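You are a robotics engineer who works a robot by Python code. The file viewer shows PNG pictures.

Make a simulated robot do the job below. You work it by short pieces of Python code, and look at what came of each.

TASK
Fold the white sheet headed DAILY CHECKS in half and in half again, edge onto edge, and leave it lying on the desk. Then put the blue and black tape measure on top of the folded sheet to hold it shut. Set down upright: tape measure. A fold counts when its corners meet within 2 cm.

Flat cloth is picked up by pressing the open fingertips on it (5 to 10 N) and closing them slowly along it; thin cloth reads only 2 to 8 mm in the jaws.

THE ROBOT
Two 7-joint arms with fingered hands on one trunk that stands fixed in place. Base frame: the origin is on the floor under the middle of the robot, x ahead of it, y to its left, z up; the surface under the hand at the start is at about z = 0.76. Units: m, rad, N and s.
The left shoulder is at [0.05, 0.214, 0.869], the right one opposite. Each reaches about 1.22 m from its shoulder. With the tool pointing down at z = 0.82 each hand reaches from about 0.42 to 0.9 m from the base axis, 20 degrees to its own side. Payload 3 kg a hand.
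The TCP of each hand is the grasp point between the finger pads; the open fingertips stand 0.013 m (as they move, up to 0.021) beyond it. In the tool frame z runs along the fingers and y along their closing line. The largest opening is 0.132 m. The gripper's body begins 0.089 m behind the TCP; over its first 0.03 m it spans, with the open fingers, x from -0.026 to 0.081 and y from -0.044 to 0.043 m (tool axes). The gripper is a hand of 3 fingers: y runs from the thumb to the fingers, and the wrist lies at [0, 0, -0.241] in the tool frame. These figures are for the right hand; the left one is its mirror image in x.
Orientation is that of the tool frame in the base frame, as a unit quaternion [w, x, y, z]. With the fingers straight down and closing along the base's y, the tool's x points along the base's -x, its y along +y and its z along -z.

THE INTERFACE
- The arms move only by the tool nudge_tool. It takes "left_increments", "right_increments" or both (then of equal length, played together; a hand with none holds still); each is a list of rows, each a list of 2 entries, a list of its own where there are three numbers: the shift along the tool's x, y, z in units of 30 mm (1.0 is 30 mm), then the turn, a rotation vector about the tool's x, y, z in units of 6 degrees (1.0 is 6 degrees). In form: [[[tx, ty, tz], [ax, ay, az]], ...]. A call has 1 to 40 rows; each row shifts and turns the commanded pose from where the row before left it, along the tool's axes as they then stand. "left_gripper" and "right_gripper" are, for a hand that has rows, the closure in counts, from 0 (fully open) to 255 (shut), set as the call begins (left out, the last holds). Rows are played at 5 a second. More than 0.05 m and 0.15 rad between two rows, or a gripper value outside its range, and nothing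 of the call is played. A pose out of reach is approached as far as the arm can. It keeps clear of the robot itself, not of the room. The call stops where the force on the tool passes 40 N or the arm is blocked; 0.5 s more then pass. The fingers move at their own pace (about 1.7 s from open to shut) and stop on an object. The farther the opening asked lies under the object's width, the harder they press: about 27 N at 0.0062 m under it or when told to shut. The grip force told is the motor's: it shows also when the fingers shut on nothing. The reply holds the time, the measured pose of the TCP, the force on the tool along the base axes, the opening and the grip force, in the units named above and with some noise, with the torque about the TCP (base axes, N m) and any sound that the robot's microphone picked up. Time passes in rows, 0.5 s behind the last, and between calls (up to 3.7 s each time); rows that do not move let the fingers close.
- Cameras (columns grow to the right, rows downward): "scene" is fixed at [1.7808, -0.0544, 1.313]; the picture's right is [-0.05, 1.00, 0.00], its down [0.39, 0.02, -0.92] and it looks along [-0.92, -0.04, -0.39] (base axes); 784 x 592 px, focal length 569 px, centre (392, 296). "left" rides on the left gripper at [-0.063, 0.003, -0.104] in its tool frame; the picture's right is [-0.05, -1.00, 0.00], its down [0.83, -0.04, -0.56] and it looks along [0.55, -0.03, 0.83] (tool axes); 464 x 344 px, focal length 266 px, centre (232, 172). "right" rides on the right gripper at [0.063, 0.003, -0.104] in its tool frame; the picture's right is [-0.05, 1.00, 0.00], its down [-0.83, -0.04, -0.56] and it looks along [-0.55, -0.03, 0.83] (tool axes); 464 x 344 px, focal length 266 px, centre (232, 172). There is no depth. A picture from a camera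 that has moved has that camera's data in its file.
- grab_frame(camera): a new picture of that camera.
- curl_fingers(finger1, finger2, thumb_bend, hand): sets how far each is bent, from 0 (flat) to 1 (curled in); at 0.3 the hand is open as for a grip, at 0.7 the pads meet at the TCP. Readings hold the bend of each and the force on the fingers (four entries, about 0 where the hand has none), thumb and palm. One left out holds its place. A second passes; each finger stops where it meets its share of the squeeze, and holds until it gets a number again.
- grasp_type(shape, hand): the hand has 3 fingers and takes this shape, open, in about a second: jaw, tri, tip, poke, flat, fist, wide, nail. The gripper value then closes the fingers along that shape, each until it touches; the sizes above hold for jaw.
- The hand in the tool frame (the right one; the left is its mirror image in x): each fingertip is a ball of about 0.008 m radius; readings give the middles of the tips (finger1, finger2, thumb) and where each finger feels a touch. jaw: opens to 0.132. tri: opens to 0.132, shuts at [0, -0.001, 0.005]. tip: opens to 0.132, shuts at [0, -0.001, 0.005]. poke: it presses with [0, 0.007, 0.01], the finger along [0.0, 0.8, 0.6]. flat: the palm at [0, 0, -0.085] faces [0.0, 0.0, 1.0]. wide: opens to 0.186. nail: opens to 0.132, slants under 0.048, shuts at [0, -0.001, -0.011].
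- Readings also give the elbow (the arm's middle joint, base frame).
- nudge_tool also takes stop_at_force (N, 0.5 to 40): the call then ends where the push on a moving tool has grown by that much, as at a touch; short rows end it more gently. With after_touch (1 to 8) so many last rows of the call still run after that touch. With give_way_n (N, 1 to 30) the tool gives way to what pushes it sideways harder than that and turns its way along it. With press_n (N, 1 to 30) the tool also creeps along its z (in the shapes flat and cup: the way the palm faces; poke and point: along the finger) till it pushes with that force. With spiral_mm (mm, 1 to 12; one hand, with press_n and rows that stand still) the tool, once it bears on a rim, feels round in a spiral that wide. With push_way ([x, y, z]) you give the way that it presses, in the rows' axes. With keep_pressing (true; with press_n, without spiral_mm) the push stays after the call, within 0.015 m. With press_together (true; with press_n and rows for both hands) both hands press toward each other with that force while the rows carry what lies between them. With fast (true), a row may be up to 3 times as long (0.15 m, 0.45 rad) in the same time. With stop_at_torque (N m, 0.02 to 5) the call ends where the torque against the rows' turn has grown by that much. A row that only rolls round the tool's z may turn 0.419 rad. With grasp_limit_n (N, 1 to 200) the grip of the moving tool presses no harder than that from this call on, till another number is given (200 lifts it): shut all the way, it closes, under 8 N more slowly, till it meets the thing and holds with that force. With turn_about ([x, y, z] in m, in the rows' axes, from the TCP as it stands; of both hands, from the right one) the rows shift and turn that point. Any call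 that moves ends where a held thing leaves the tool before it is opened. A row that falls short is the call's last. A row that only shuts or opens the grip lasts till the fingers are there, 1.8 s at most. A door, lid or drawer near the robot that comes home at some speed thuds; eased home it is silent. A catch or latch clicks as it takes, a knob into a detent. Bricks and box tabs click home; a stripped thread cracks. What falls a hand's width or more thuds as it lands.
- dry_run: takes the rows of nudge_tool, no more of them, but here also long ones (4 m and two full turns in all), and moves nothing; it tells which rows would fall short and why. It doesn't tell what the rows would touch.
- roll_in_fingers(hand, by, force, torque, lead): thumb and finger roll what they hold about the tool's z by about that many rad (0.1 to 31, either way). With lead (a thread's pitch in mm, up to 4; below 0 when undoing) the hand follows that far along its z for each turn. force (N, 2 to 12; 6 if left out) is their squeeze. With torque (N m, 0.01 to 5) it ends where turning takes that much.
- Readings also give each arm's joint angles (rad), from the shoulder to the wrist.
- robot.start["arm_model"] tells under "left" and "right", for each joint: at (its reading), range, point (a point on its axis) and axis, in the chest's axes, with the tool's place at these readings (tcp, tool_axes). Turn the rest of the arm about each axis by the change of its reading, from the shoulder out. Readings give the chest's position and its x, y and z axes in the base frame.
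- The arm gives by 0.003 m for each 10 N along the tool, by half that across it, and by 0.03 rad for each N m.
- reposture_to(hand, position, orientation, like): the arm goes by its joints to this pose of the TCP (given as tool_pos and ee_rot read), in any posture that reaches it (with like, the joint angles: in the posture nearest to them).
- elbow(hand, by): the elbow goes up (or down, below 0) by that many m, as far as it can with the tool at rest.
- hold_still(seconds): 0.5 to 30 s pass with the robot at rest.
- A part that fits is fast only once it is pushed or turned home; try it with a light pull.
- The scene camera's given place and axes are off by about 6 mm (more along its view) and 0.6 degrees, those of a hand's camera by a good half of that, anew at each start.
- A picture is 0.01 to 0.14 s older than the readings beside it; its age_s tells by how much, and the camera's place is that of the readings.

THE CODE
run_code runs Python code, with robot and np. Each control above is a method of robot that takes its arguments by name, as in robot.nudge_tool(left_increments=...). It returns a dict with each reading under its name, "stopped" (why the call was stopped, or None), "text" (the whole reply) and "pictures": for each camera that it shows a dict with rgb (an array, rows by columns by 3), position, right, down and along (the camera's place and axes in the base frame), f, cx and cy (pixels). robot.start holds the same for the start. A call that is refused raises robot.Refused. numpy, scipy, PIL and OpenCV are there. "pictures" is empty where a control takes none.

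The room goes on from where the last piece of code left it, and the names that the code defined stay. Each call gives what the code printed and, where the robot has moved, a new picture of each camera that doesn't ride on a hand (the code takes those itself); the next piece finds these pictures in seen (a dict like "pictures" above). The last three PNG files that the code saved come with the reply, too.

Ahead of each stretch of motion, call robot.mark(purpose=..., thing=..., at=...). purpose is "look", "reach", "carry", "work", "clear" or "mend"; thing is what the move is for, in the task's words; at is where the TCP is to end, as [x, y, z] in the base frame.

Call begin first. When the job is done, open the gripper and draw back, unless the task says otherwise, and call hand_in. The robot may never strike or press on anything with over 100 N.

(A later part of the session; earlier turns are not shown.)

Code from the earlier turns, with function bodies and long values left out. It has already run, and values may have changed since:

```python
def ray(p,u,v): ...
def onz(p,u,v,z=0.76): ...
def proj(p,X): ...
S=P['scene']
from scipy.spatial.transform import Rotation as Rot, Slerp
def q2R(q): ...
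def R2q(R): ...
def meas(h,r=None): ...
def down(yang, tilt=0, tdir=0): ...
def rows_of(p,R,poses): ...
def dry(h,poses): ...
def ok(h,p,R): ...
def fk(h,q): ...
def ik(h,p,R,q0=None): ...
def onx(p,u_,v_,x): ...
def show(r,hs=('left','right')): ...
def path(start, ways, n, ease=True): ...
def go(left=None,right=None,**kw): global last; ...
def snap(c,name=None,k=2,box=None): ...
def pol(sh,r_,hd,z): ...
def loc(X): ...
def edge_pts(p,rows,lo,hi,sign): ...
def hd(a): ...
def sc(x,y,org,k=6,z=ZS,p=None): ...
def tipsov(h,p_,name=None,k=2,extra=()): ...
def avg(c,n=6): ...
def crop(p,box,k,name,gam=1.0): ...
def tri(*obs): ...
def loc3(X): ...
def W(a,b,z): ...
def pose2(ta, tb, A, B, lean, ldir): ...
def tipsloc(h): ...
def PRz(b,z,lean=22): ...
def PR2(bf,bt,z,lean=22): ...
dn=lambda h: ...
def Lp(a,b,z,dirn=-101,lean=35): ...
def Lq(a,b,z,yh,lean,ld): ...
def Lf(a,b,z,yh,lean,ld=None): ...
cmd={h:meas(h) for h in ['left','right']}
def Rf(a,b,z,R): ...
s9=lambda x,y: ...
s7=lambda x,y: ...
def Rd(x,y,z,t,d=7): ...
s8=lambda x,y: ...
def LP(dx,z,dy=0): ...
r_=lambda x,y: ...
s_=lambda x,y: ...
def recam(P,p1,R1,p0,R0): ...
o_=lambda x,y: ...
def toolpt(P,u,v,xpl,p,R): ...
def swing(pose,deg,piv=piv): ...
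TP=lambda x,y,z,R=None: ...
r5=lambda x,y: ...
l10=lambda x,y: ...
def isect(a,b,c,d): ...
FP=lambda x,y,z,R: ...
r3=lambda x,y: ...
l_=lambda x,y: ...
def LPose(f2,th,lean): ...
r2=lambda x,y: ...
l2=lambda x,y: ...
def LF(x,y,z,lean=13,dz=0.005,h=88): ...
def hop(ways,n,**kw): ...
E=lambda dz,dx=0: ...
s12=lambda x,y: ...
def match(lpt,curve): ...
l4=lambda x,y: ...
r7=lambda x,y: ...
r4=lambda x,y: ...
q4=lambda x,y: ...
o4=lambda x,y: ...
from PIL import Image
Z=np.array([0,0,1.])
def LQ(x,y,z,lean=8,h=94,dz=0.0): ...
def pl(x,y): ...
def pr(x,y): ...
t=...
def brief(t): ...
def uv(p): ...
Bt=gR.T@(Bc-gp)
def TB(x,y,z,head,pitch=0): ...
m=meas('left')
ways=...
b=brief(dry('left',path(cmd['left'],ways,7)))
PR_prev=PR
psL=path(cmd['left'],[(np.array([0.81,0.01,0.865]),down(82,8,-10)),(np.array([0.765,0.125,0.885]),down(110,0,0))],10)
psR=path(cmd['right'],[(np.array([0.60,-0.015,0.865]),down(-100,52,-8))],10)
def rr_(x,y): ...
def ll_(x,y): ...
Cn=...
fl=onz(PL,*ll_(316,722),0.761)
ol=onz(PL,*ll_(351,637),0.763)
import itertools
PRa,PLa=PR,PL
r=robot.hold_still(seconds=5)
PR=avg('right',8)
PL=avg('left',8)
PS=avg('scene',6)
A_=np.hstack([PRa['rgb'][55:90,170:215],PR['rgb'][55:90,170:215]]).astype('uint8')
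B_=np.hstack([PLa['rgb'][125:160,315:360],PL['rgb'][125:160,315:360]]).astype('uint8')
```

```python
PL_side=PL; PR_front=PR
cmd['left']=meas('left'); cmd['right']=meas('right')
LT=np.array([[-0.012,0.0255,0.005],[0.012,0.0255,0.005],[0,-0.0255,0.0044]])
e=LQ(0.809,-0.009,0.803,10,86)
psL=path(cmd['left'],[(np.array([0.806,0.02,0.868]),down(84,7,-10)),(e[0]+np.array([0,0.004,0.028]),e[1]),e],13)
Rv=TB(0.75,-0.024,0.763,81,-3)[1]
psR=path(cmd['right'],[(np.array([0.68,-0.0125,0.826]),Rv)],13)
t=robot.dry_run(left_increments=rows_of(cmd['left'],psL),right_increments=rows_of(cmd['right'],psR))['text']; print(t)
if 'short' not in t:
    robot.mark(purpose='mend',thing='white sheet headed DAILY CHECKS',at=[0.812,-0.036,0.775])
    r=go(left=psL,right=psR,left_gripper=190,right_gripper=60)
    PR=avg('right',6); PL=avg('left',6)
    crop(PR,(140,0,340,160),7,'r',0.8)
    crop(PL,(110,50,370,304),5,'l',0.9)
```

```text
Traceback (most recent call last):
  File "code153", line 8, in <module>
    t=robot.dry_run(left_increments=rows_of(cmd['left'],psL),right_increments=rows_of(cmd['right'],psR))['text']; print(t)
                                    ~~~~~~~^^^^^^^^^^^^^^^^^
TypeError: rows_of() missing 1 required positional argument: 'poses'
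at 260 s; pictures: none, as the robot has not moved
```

```python
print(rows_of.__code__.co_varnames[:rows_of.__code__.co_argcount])
def dry2(L=None,R=None):
    kw={}
    if L is not None: kw['left_increments']=rows_of(*cmd['left'],L)
    if R is not None: kw['right_increments']=rows_of(*cmd['right'],R)
    return robot.dry_run(**kw)['text']
t=dry2(psL,psR); print(t)
if 'short' not in t:
    robot.mark(purpose='mend',thing='white sheet headed DAILY CHECKS',at=[0.812,-0.036,0.775])
    r=go(left=psL,right=psR,left_gripper=190,right_gripper=60)
    PR=avg('right',6); PL=avg('left',6)
    crop(PR,(140,0,340,160),7,'r',0.8)
    crop(PL,(110,50,370,304),5,'l',0.9)
```

```text
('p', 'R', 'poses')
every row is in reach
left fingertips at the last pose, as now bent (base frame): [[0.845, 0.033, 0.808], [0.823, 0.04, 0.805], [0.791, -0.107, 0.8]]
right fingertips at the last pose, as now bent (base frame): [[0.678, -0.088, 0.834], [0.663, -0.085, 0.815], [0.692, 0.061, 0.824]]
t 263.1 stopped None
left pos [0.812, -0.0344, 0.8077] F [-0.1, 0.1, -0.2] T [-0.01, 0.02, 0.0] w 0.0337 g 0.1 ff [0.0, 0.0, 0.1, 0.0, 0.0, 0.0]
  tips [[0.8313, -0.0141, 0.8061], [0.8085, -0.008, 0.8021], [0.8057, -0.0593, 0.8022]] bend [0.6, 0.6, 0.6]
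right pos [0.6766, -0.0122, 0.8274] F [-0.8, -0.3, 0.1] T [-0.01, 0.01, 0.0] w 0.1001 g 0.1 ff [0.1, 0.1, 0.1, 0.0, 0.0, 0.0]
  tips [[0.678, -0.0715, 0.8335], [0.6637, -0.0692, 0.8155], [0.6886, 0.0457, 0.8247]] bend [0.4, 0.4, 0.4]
at 263 s; pictures: scene, r.png, l.png
```

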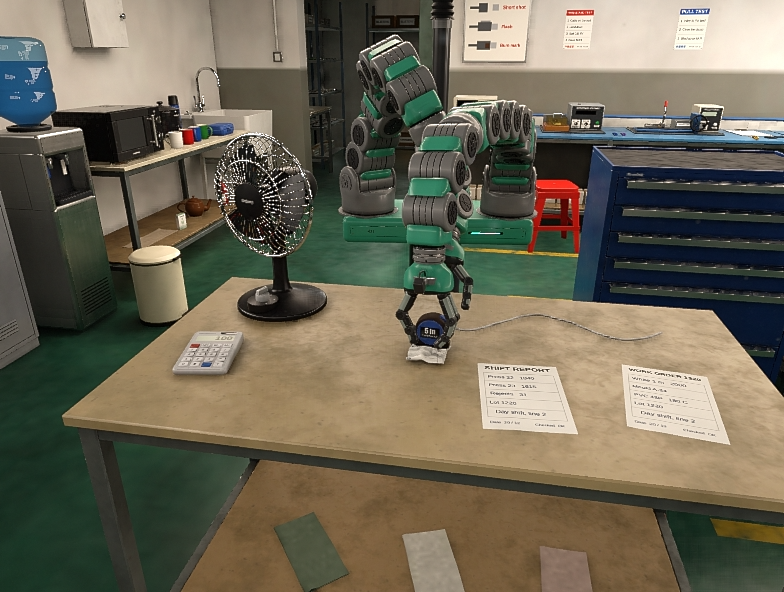

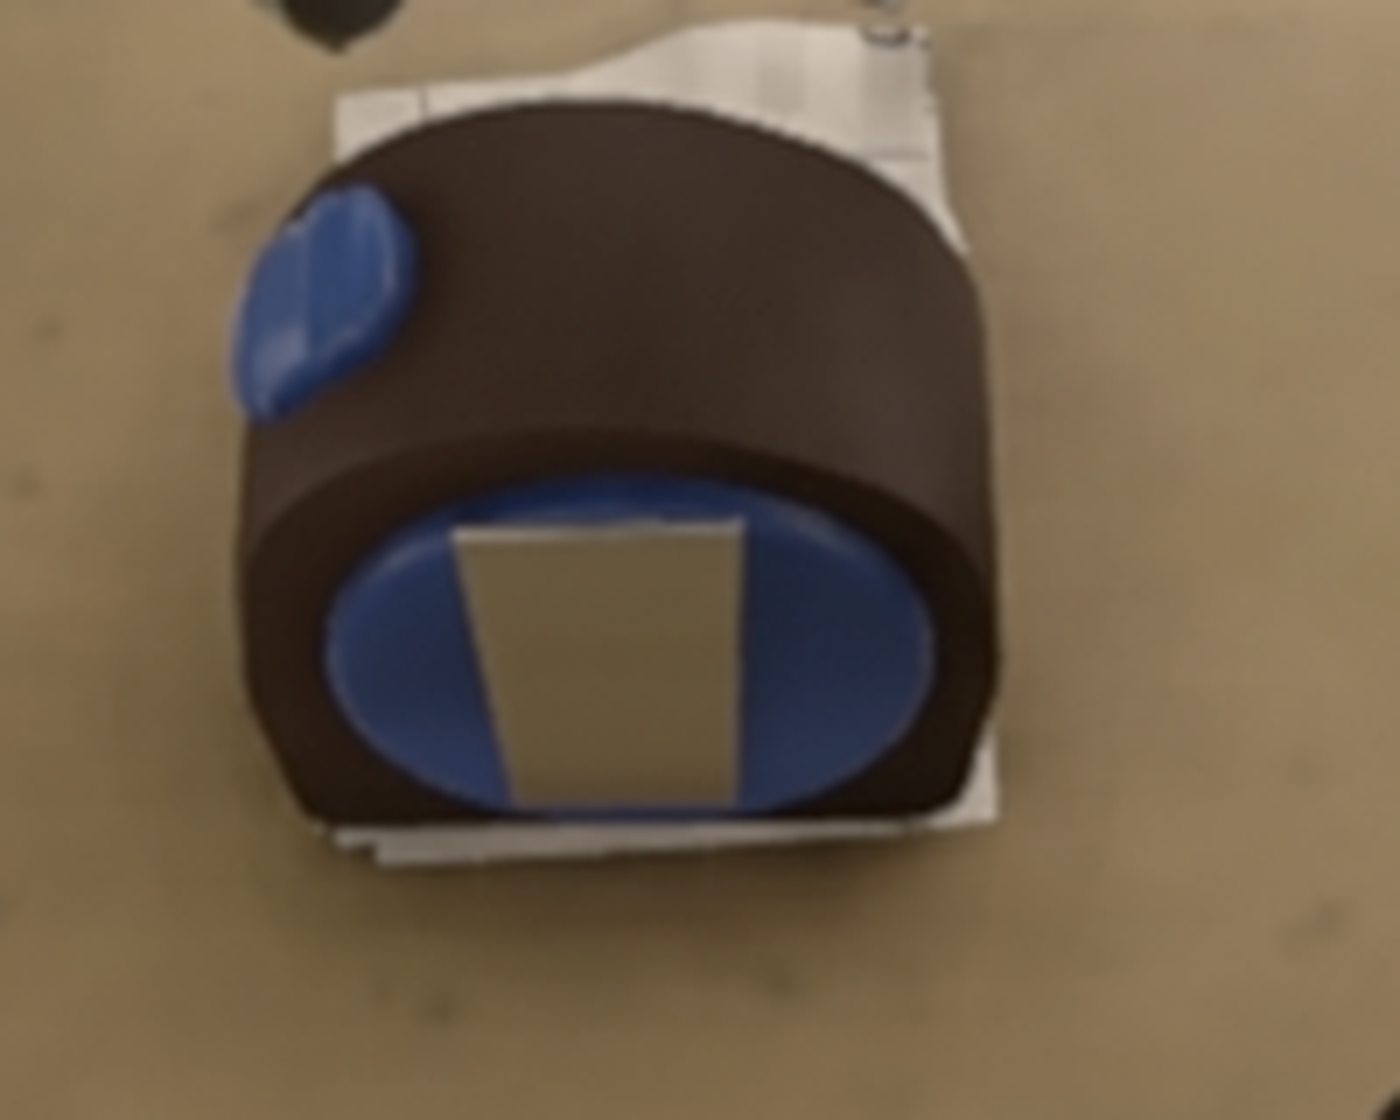

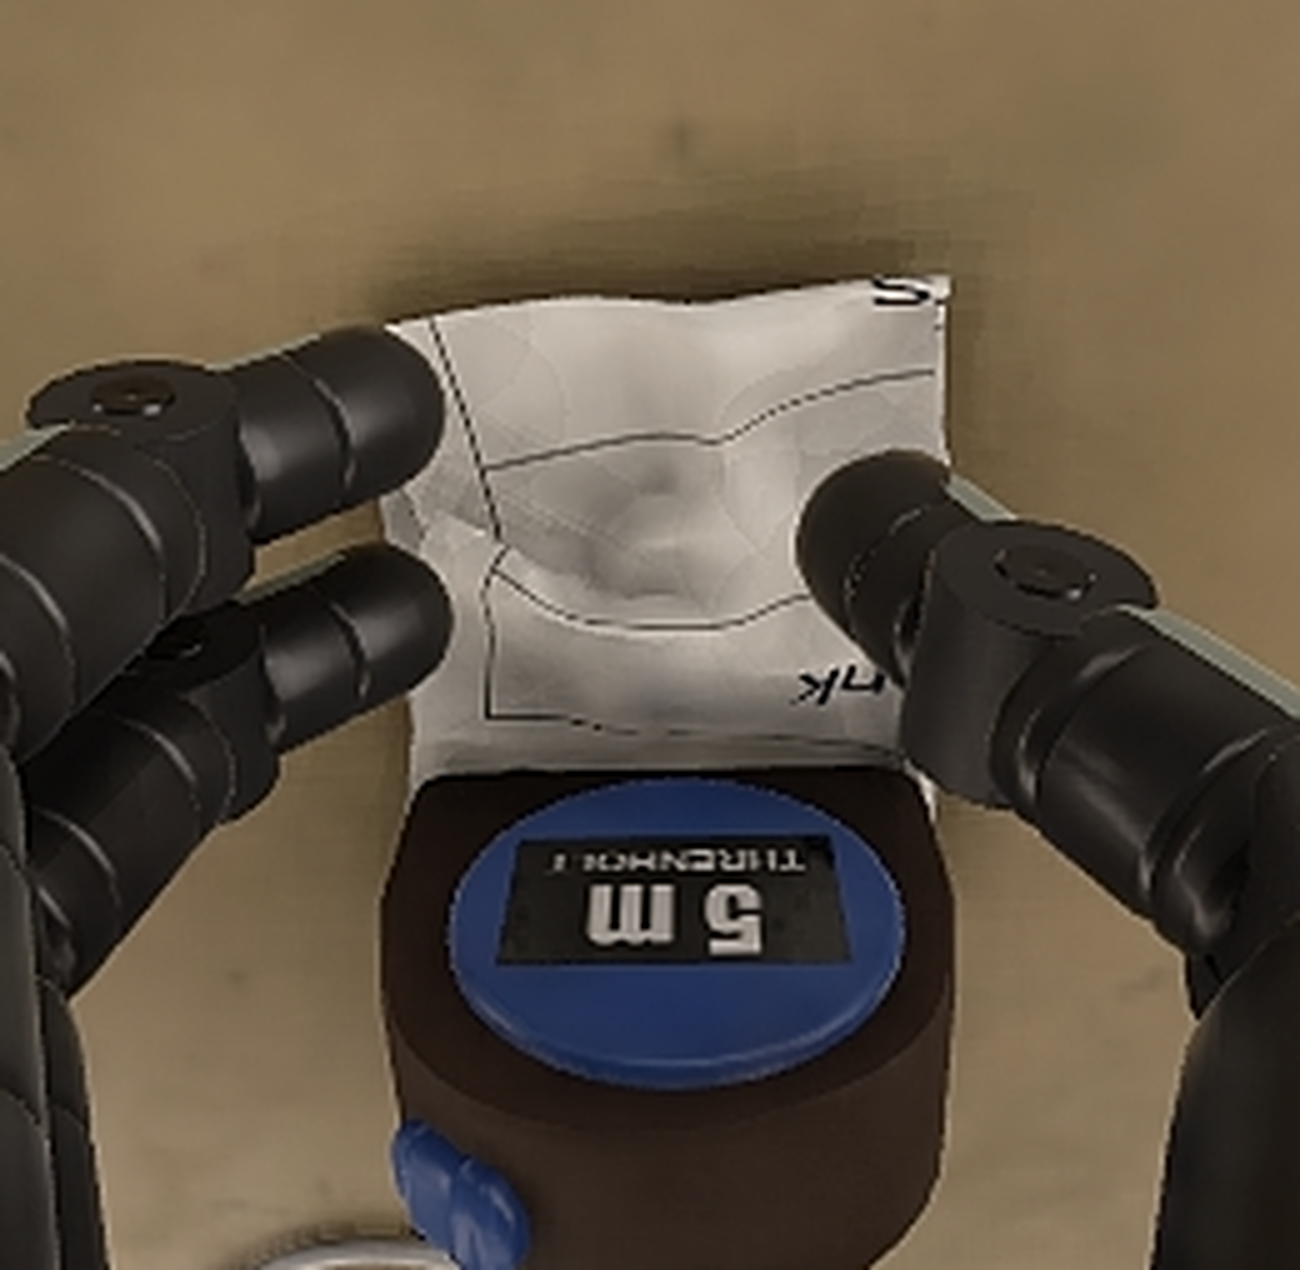

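```python
def l2_(x,y): return (110+x/5,50+y/5)
def r2_(x,y): return (140+x/7,y/7)
for nm,A1,A2 in [('x1',(905,303),(485,468)),('x2',(908,402),(497,570)),('x3',(643,543),(488,717)),('crest end',(870,320),(432,515)),('hinge frame',(1045,130),(432,318))]:
    q_=tri((PL_side,*ll_(*A1)),(PL,*l2_(*A2))); print(nm,q_[0].round(4),np.round(q_[1],1).tolist())
for nm,A1,A2 in [('clip TL',(447,255),(453,530)),('clip TR',(712,243),(745,520)),('clip BL',(543,608),(515,803)),('clip BR',(757,598),(736,803)),('inner',(422,698),(378,866)),('leaf',(378,680),(335,846)),('crease',(1030,640),(999,820))]:
    q_=tri((PR_front,*rr_(*A1)),(PR,*r2_(*A2))); print(nm,q_[0].round(4),np.round(q_[1],1).tolist())
print('inner',onz(PR,*r2_(378,866),0.763).round(4),'leaf',onz(PR,*r2_(335,846),0.762).round(4),'foot',onz(PR,*r2_(312,828),0.761).round(4))
print('near bottom',onz(PR,*r2_(330,822),0.764).round(4),onz(PR,*r2_(930,813),0.764).round(4))
print('far bottom',onz(PL,*l2_(440,775),0.765).round(4),onz(PL,*l2_(890,768),0.765).round(4))
print('ends',onz(PR,*r2_(243,620),0.797).round(4),onz(PR,*r2_(1000,620),0.797).round(4))
```

```text
x1 [ 0.8081 -0.0142  0.7607] [[-0.1, 0.3], [-0.2, -0.4]]
x2 [ 0.7995 -0.0143  0.7721] [[-0.4, 1.6], [-1.0, -1.9]]
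x3 [ 0.7741 -0.0051  0.7625] [[-0.1, 0.5], [-0.3, -0.6]]
crest end [ 0.8055 -0.0074  0.7671] [[-0.1, 0.4], [-0.2, -0.4]]
hinge frame [ 0.8282 -0.0135  0.7622] [[-0.1, 0.3], [-0.2, -0.3]]
clip TL [ 0.7244 -0.0077  0.8269] [[0.9, -0.4], [-1.2, 0.5]]
clip TR [ 0.722  -0.029   0.8251] [[0.5, -0.4], [-0.7, 0.5]]
clip BL [ 0.7275 -0.0081  0.7808] [[0.7, -0.3], [-1.0, 0.3]]
clip BR [ 0.7224 -0.029   0.782 ] [[0.5, -0.3], [-0.7, 0.3]]
inner [0.7311 0.0071 0.7669] [[0.6, -0.2], [-0.8, 0.2]]
leaf [0.7339 0.0112 0.7676] [[0.7, -0.2], [-1.0, 0.2]]
crease [ 0.7228 -0.0571  0.7669] [[0.4, -0.3], [-0.6, 0.4]]
inner [0.7332 0.0069 0.763 ] leaf [0.737  0.0112 0.762 ] foot [0.7402 0.0134 0.761 ]
near bottom [0.7388 0.011  0.764 ] [ 0.7267 -0.0515  0.764 ]
far bottom [0.7675 0.0032 0.765 ] [ 0.7555 -0.0574  0.765 ]
ends [0.7417 0.0121 0.797 ] [ 0.7275 -0.0542  0.797 ]
at 263 s; pictures: none, as the robot has not moved
```

```python
cmd['left']=meas('left'); cmd['right']=meas('right')
psL=path(cmd['left'],[LQ(0.804,-0.008,0.789,10,86),LQ(0.8055,-0.008,0.780,10,86),LQ(0.8085,-0.0085,0.7738,10,86)],8)
gT=TB(0.7475,-0.0237,0.7635,79,-3.5)
psR=path(cmd['right'],[(gT[0]-0.03*hd(-11)+0.012*Z,gT[1]),gT],8)
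t=dry2(psL,psR); print(t)
if 'short' not in t:
    r=go(left=psL,right=psR,right_gripper=75)
    r=go(left=[cmd['left']]*6,press_n=14,push_way=dn('left'),keep_pressing=True)
    PR=avg('right',6); PL=avg('left',6)
    crop(PR,(100,40,360,260),5,'r',0.8)
    crop(PL,(110,90,370,344),5,'l',0.9)
    print(r['left_touch'])
```

```text
every row is in reach
left fingertips at the last pose, as now bent (base frame): [[0.831, -0.015, 0.778], [0.808, -0.009, 0.774], [0.805, -0.06, 0.774]]
right fingertips at the last pose, as now bent (base frame): [[0.745, -0.083, 0.798], [0.729, -0.08, 0.779], [0.757, 0.035, 0.788]]
t 265.2 stopped None
left pos [0.8114, -0.0347, 0.7799] F [-0.7, 0.6, 0.1] T [-0.03, 0.01, 0.0] w 0.0337 g 0.1 ff [0.1, 0.0, 0.0, 0.0, 0.0, 0.1]
  tips [[0.8307, -0.0143, 0.7785], [0.8079, -0.0083, 0.7743], [0.8052, -0.0596, 0.7743]] bend [0.6, 0.6, 0.6]
right pos [0.7438, -0.0222, 0.7913] F [0.0, -0.2, 0.2] T [-0.01, 0.01, -0.01] w 0.0913 g 0.0 ff [0.1, 0.0, 0.0, 0.0, 0.0, 0.0]
  tips [[0.7455, -0.0781, 0.7966], [0.7306, -0.0748, 0.7792], [0.7574, 0.0306, 0.7875]] bend [0.42, 0.42, 0.44]
t 266.8 stopped None
left pos [0.8116, -0.0355, 0.7761] F [-2.2, -0.8, 13.3] T [-0.21, 0.15, -0.04] w 0.0337 g 0.0 ff [0.0, 0.6, 0.0, 0.0, 5.5, 0.1]
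  tips [[0.8309, -0.0152, 0.7745], [0.8075, -0.0089, 0.7698], [0.8045, -0.059, 0.771]] bend [0.6, 0.6, 0.6]
[None, [0.016, 0.0244, 0.0154], [0.0045, -0.0276, 0.0142]]
at 267 s; pictures: scene, r.png, l.png
```

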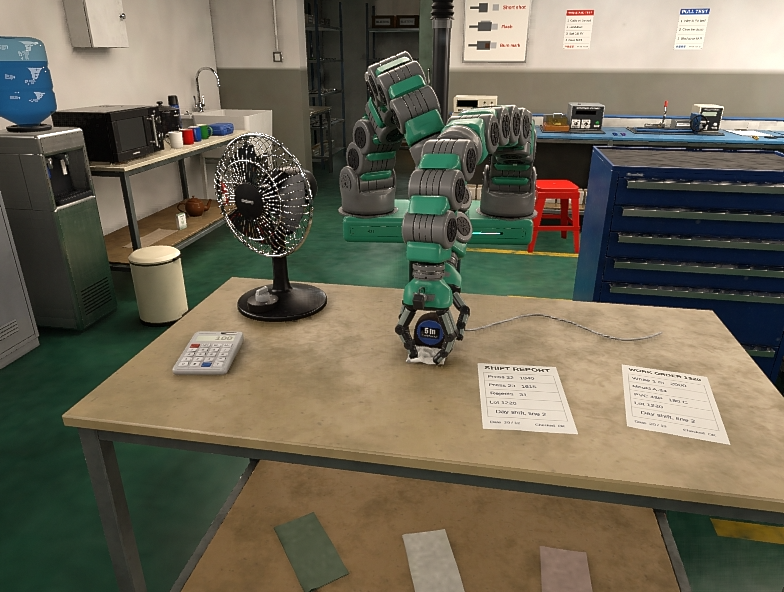

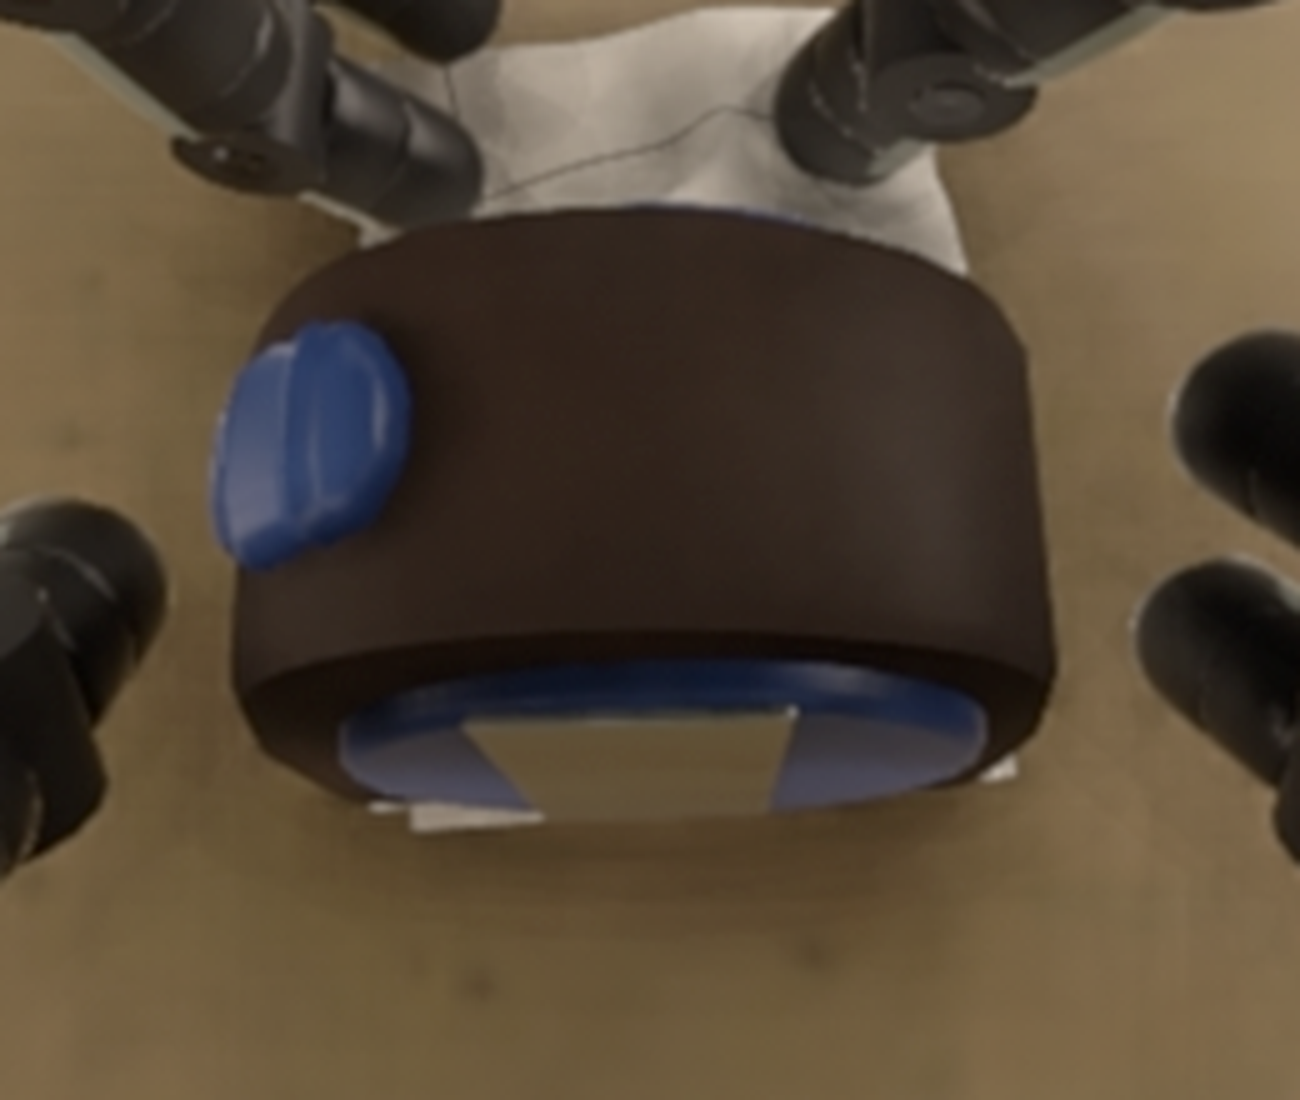

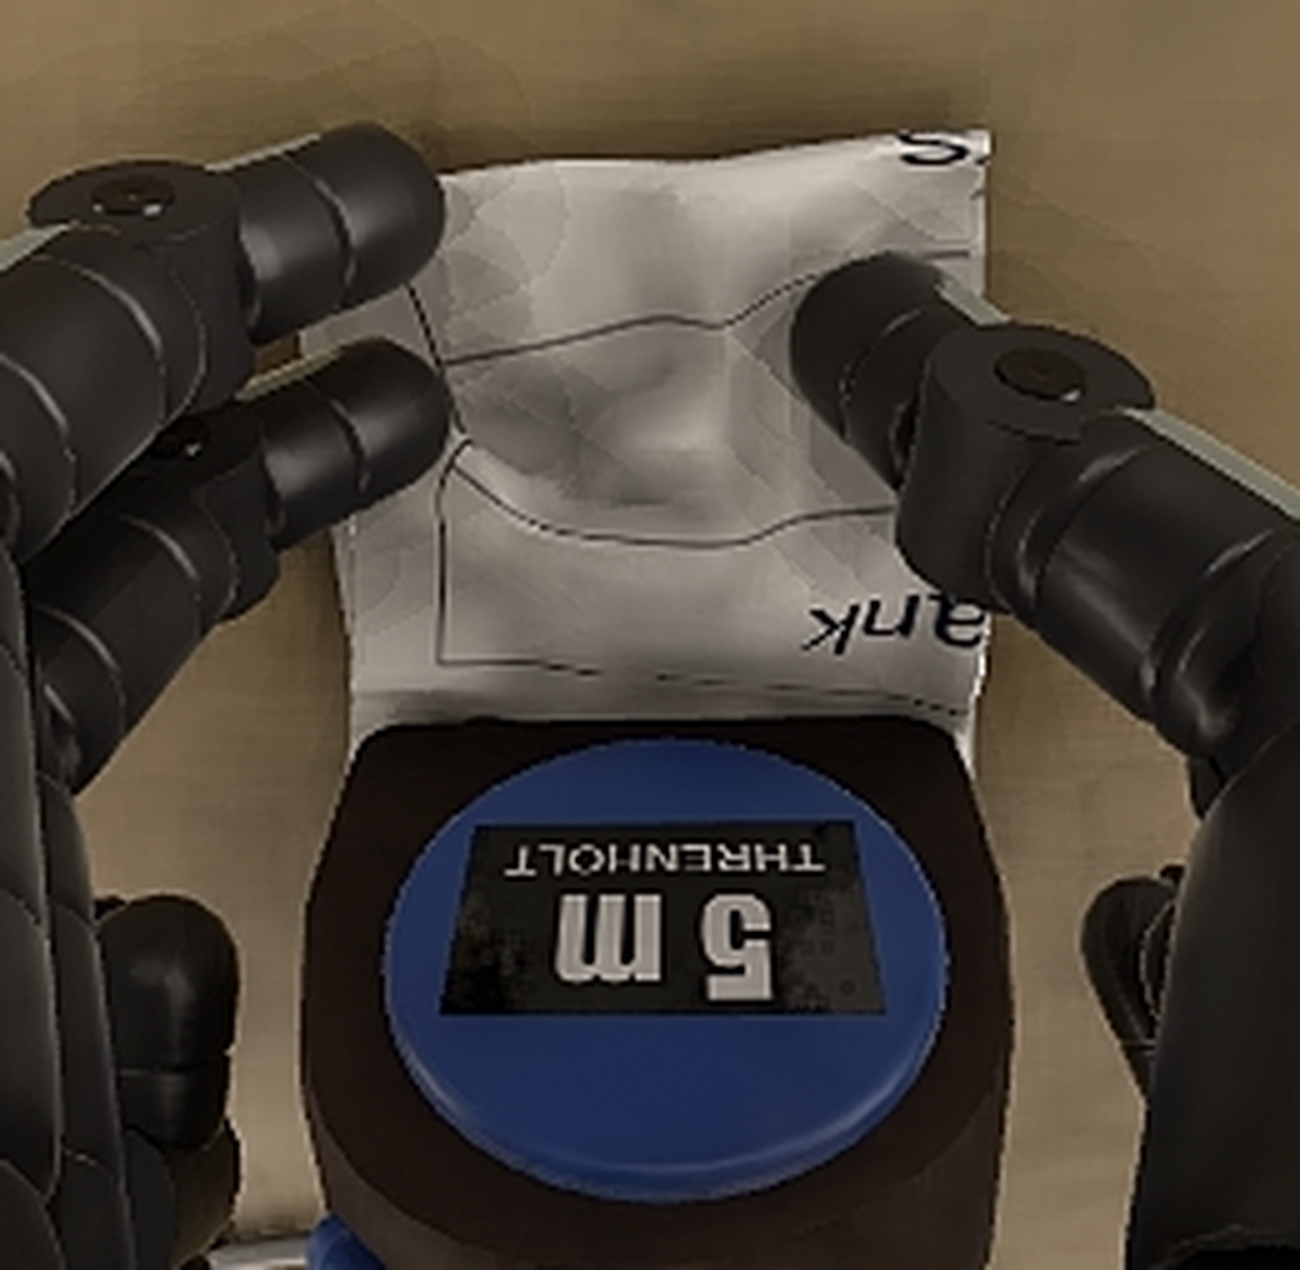

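```python
def rot_about(pose,axis,deg,piv):
    Q_=Rot.from_rotvec(np.radians(deg)*np.asarray(axis,float)).as_matrix()
    return (np.asarray(piv)+Q_@(pose[0]-np.asarray(piv)),Q_@pose[1])
cl=cmd['left']; 
e=rot_about(cl,hd(-4),-1.8,cl[0]+np.array([-0.005,0,-0.012]))
r=go(left=path(cl,[e],3)+[e],press_n=16,push_way=dn('left'),keep_pressing=True)
p0,R0=cmd['right']
r=go(right=[(p0+0.0012*hd(79),R0)],right_gripper=255,grasp_limit_n=22)
print(r['right_fingertips'])
PR=avg('right',6); PL=avg('left',6)
crop(PR,(100,40,360,260),5,'r',0.8)
crop(PL,(110,90,370,344),5,'l',0.9)
show(r,['left'])
```

```text
t 268.1 stopped None
left pos [0.8128, -0.0323, 0.7771] F [-2.3, 0.5, 18.1] T [0.0, 0.15, -0.07] w 0.0321 g 0.1 ff [0.1, 4.9, 0.0, 0.0, 3.7, 0.0]
  tips [[0.8321, -0.0121, 0.7748], [0.8091, -0.0059, 0.7703], [0.8058, -0.057, 0.7714]] bend [0.6, 0.61, 0.6]
t 268.8 stopped None
right pos [0.7448, -0.0217, 0.7916] F [0.9, 0.4, -0.3] T [0.01, 0.04, 0.0] w 0.082 g 0.0 ff [0.0, 0.1, 0.0, 0.0, 0.1, 0.0]
  tips [[0.7475, -0.0701, 0.7988], [0.7322, -0.068, 0.7792], [0.7579, 0.027, 0.7877]] bend [0.46, 0.46, 0.44]
[[0.0125, 0.0472, 0.0045], [-0.0124, 0.0477, 0.0053], [0.0, -0.0503, 0.0052]]
t 268.8 stopped None
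left pos [0.8127, -0.0327, 0.777] F [-1.7, 0.1, 16.8] T [0.17, 0.14, -0.02] w 0.0331 g 0.0 ff [0.1, 5.8, 0.0, 0.0, 2.3, 0.0]
  tips [[0.8321, -0.0125, 0.775], [0.809, -0.0062, 0.7704], [0.8054, -0.057, 0.7716]] bend [0.6, 0.61, 0.6]
at 269 s; pictures: scene, r.png, l.png
```

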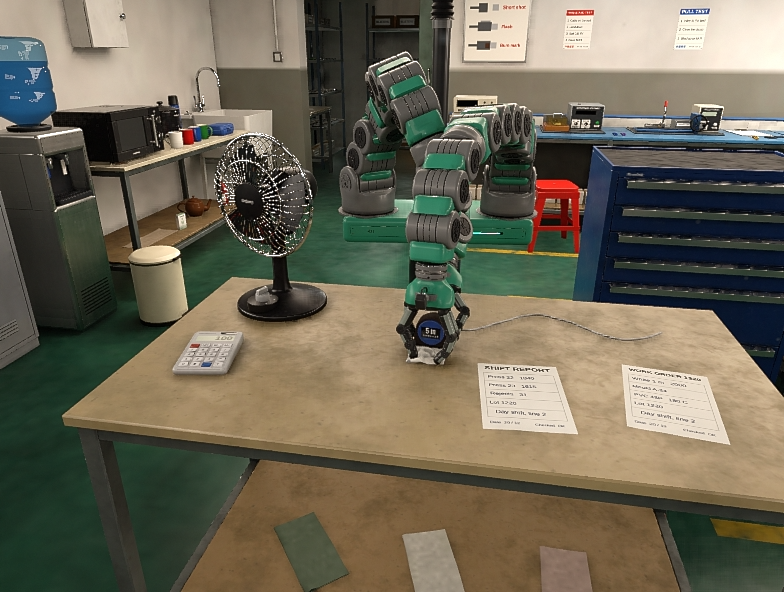

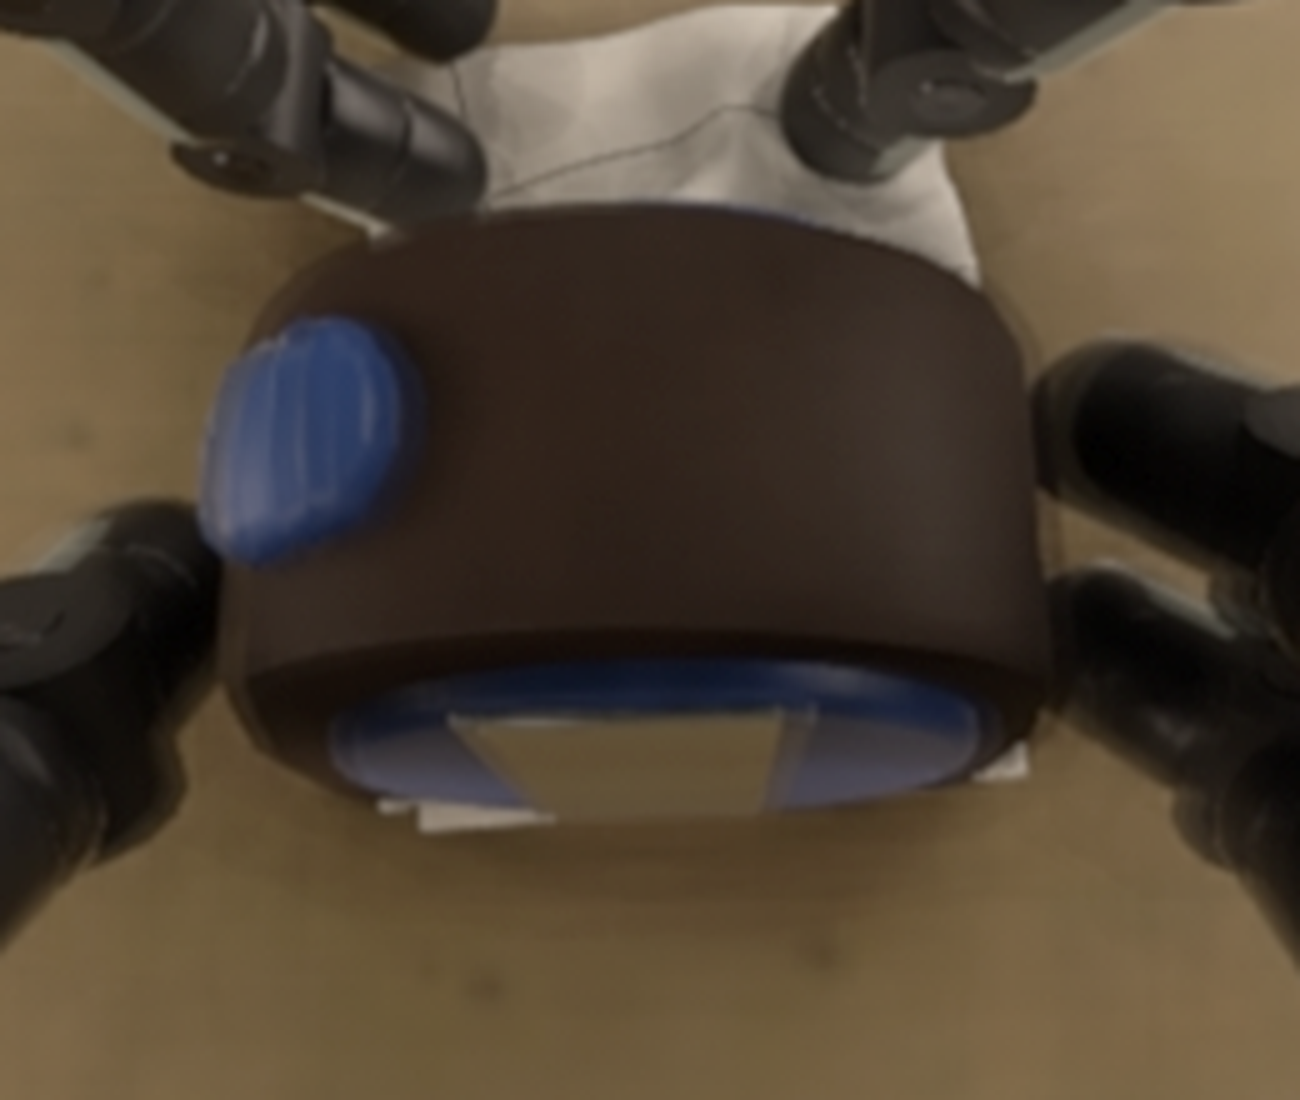

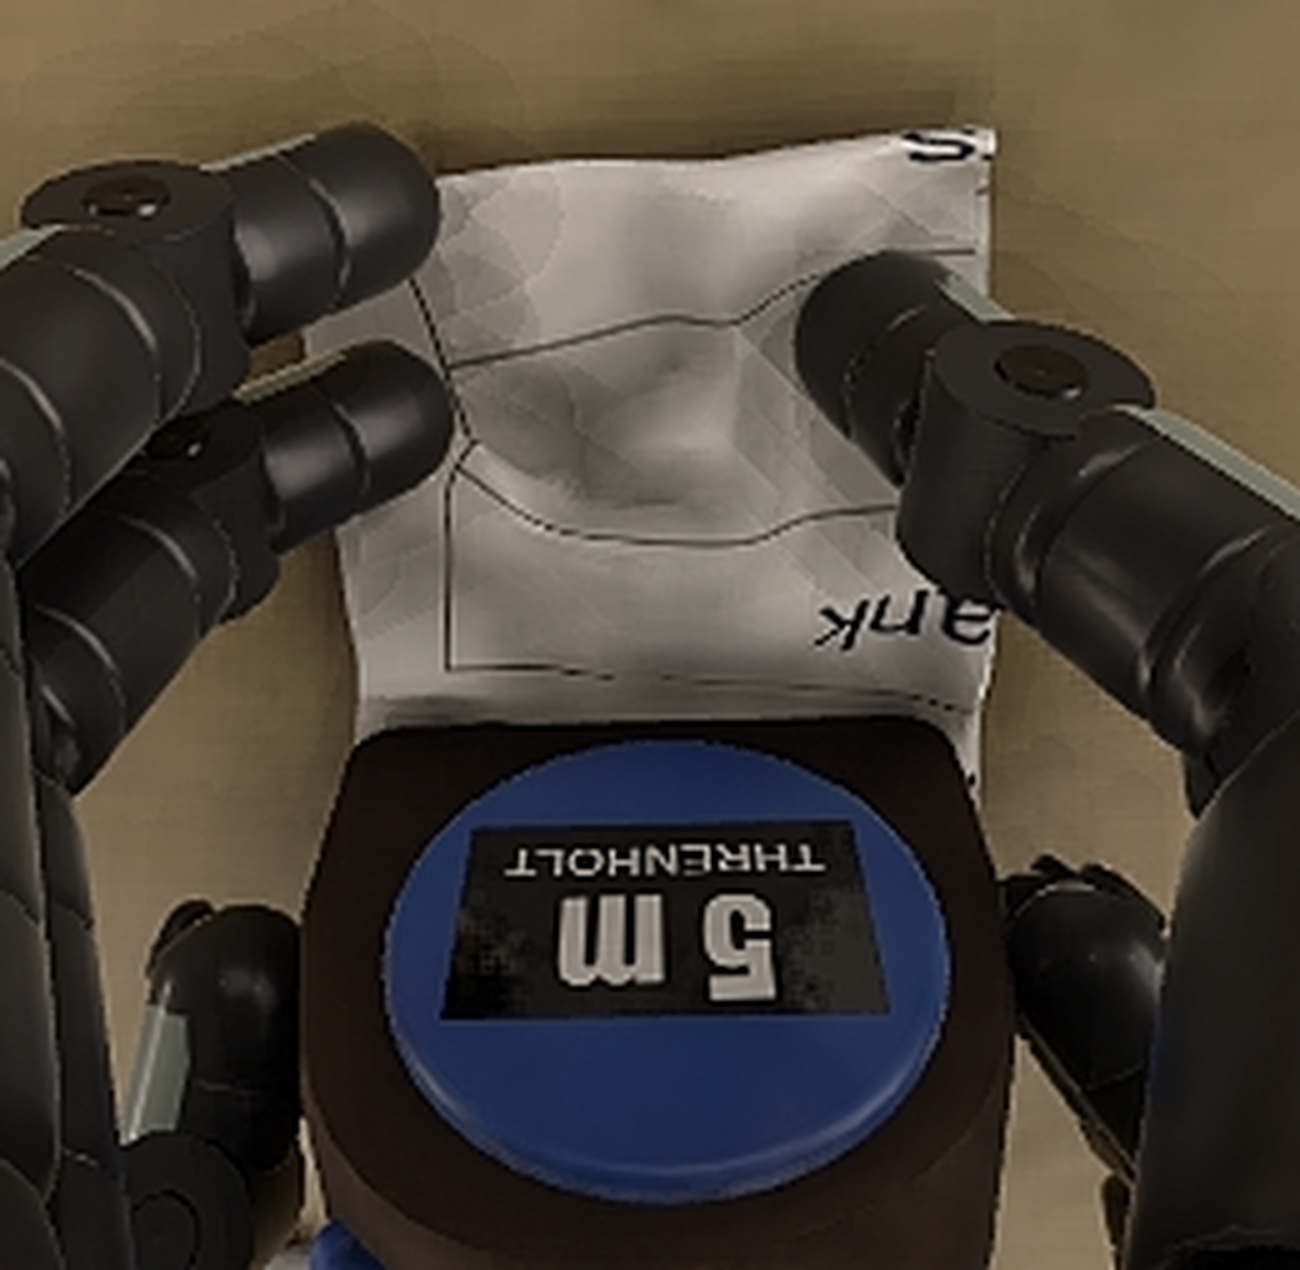

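```python
c0=cmd['right']
FE=np.array([0.7615,-0.026,0.763])
e=rot_about(c0,hd(79),7,FE); e=rot_about(e,hd(-11),-1.5,FE)
ps=path(c0,[e],4)+[e]*2
b=brief(dry('right',ps)); print(b)
robot.mark(purpose='mend',thing='white sheet headed DAILY CHECKS',at=[0.744,-0.023,0.792])
if b=='ok':
    r=go(right=ps,press_n=3,push_way=dn('right'))
    m=meas('right'); print('B',(m[0]+m[1]@Bt).round(4), r.get('right_mean force'))
    show(r,['left'])
    PR=avg('right',6); PL=avg('left',6)
    crop(PR,(100,40,360,260),5,'r',0.8)
    crop(PL,(110,90,370,344),5,'l',0.9)
```

```text
ok
t 271.6 stopped None
right pos [0.7456, -0.0223, 0.7908] F [-1.8, -0.6, 4.6] T [0.07, -0.03, 0.02] w 0.0646 g 21.9 ff [11.8, 10.9, 0.0, 0.0, 21.6, 0.1]
  tips [[0.7511, -0.0617, 0.7967], [0.7337, -0.0606, 0.7797], [0.7556, 0.0193, 0.7872]] bend [0.51, 0.51, 0.49]
B [ 0.747  -0.0225  0.7618] [-1.25, -0.59, 4.63]
t 271.6 stopped None
left pos [0.8116, -0.0352, 0.7756] F [-0.6, -0.4, 15.8] T [0.36, 0.1, 0.03] w 0.0344 g 0.2 ff [0.0, 8.2, 0.1, 0.1, 0.0, 0.0]
  tips [[0.831, -0.015, 0.7737], [0.8081, -0.0074, 0.7697], [0.8043, -0.0595, 0.77]] bend [0.6, 0.6, 0.59]
at 272 s; pictures: scene, r.png, l.png
```

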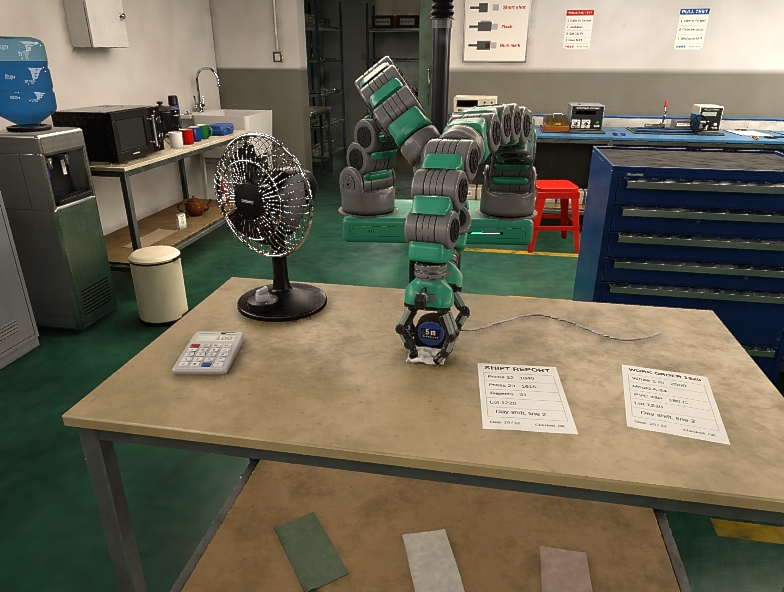

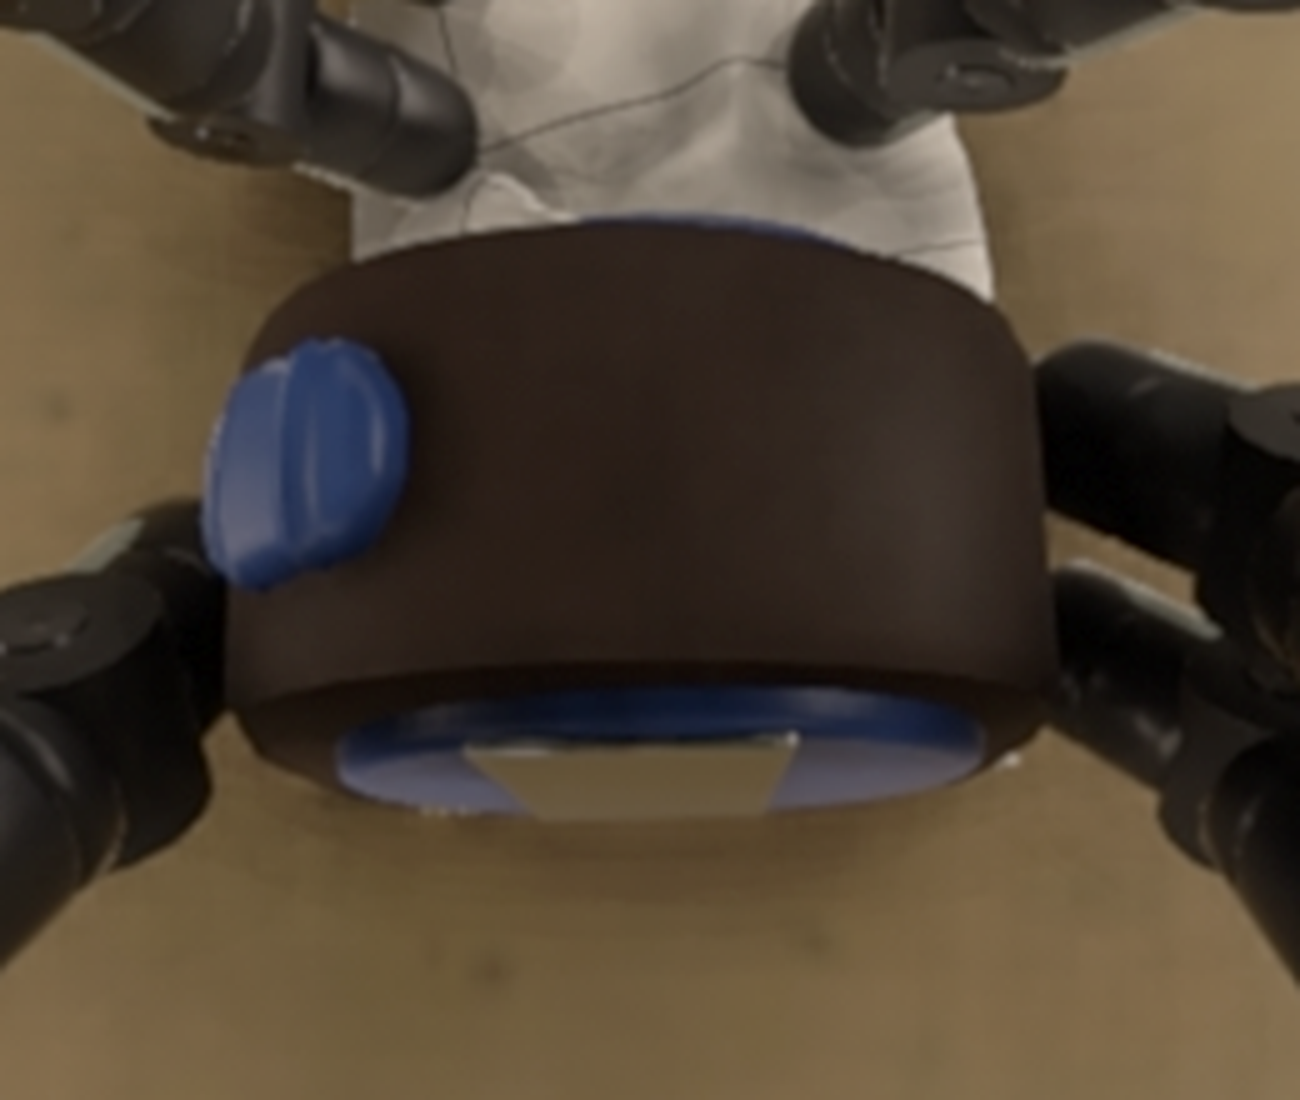

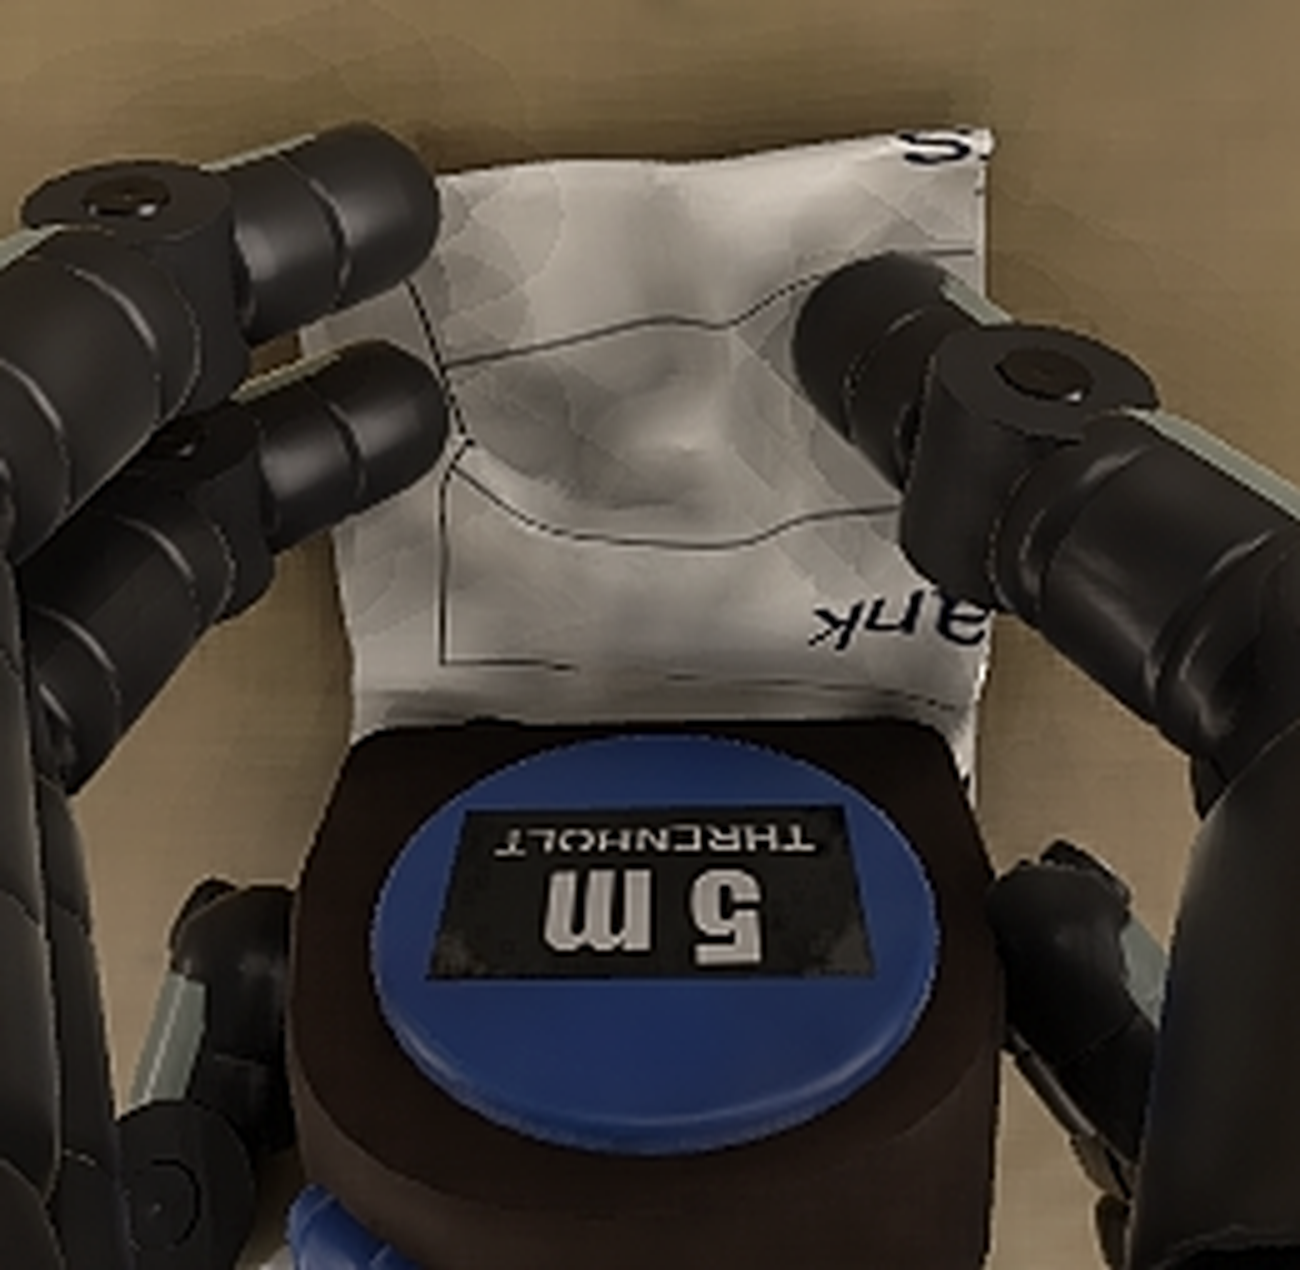

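```python
PL0=PL; PR0=PR
c0=cmd['right']
PV=np.array([0.757,-0.058,0.763])
ps=[rot_about(c0,Z,8*k/7,PV) for k in range(1,8)]; ps.append(ps[-1])
b=brief(dry('right',ps)); print(b)
if b=='ok':
    r=go(right=ps,press_n=3,push_way=dn('right'))
    m=meas('right'); print('B',(m[0]+m[1]@Bt).round(4), r.get('right_mean force'))
    show(r,['left'])
    PR=avg('right',6); PL=avg('left',6); PS=avg('scene',6)
    crop(PR,(100,40,360,260),5,'r',0.8)
    crop(PL,(110,90,370,344),5,'l',0.9)
    crop(PS,(395,300,465,375),14,'s',0.9)
```

```text
ok
t 273.7 stopped None
right pos [0.7409, -0.025, 0.7908] F [-1.3, -0.1, 3.6] T [0.09, -0.05, 0.0] w 0.0646 g 22.1 ff [11.8, 10.9, 0.0, 0.0, 21.8, 0.0]
  tips [[0.7519, -0.0632, 0.7966], [0.7345, -0.0646, 0.7797], [0.7448, 0.0176, 0.7872]] bend [0.51, 0.51, 0.49]
B [ 0.7423 -0.0249  0.7618] None
t 273.7 stopped None
left pos [0.8118, -0.0348, 0.7758] F [-2.0, -2.3, 16.8] T [0.25, 0.13, 0.03] w 0.0331 g 0.0 ff [0.0, 8.1, 0.0, 0.0, 0.4, 0.0]
  tips [[0.8311, -0.0145, 0.7738], [0.8073, -0.0083, 0.7686], [0.8045, -0.0591, 0.7704]] bend [0.6, 0.6, 0.6]
at 274 s; pictures: scene, r.png, l.png, s.png
```

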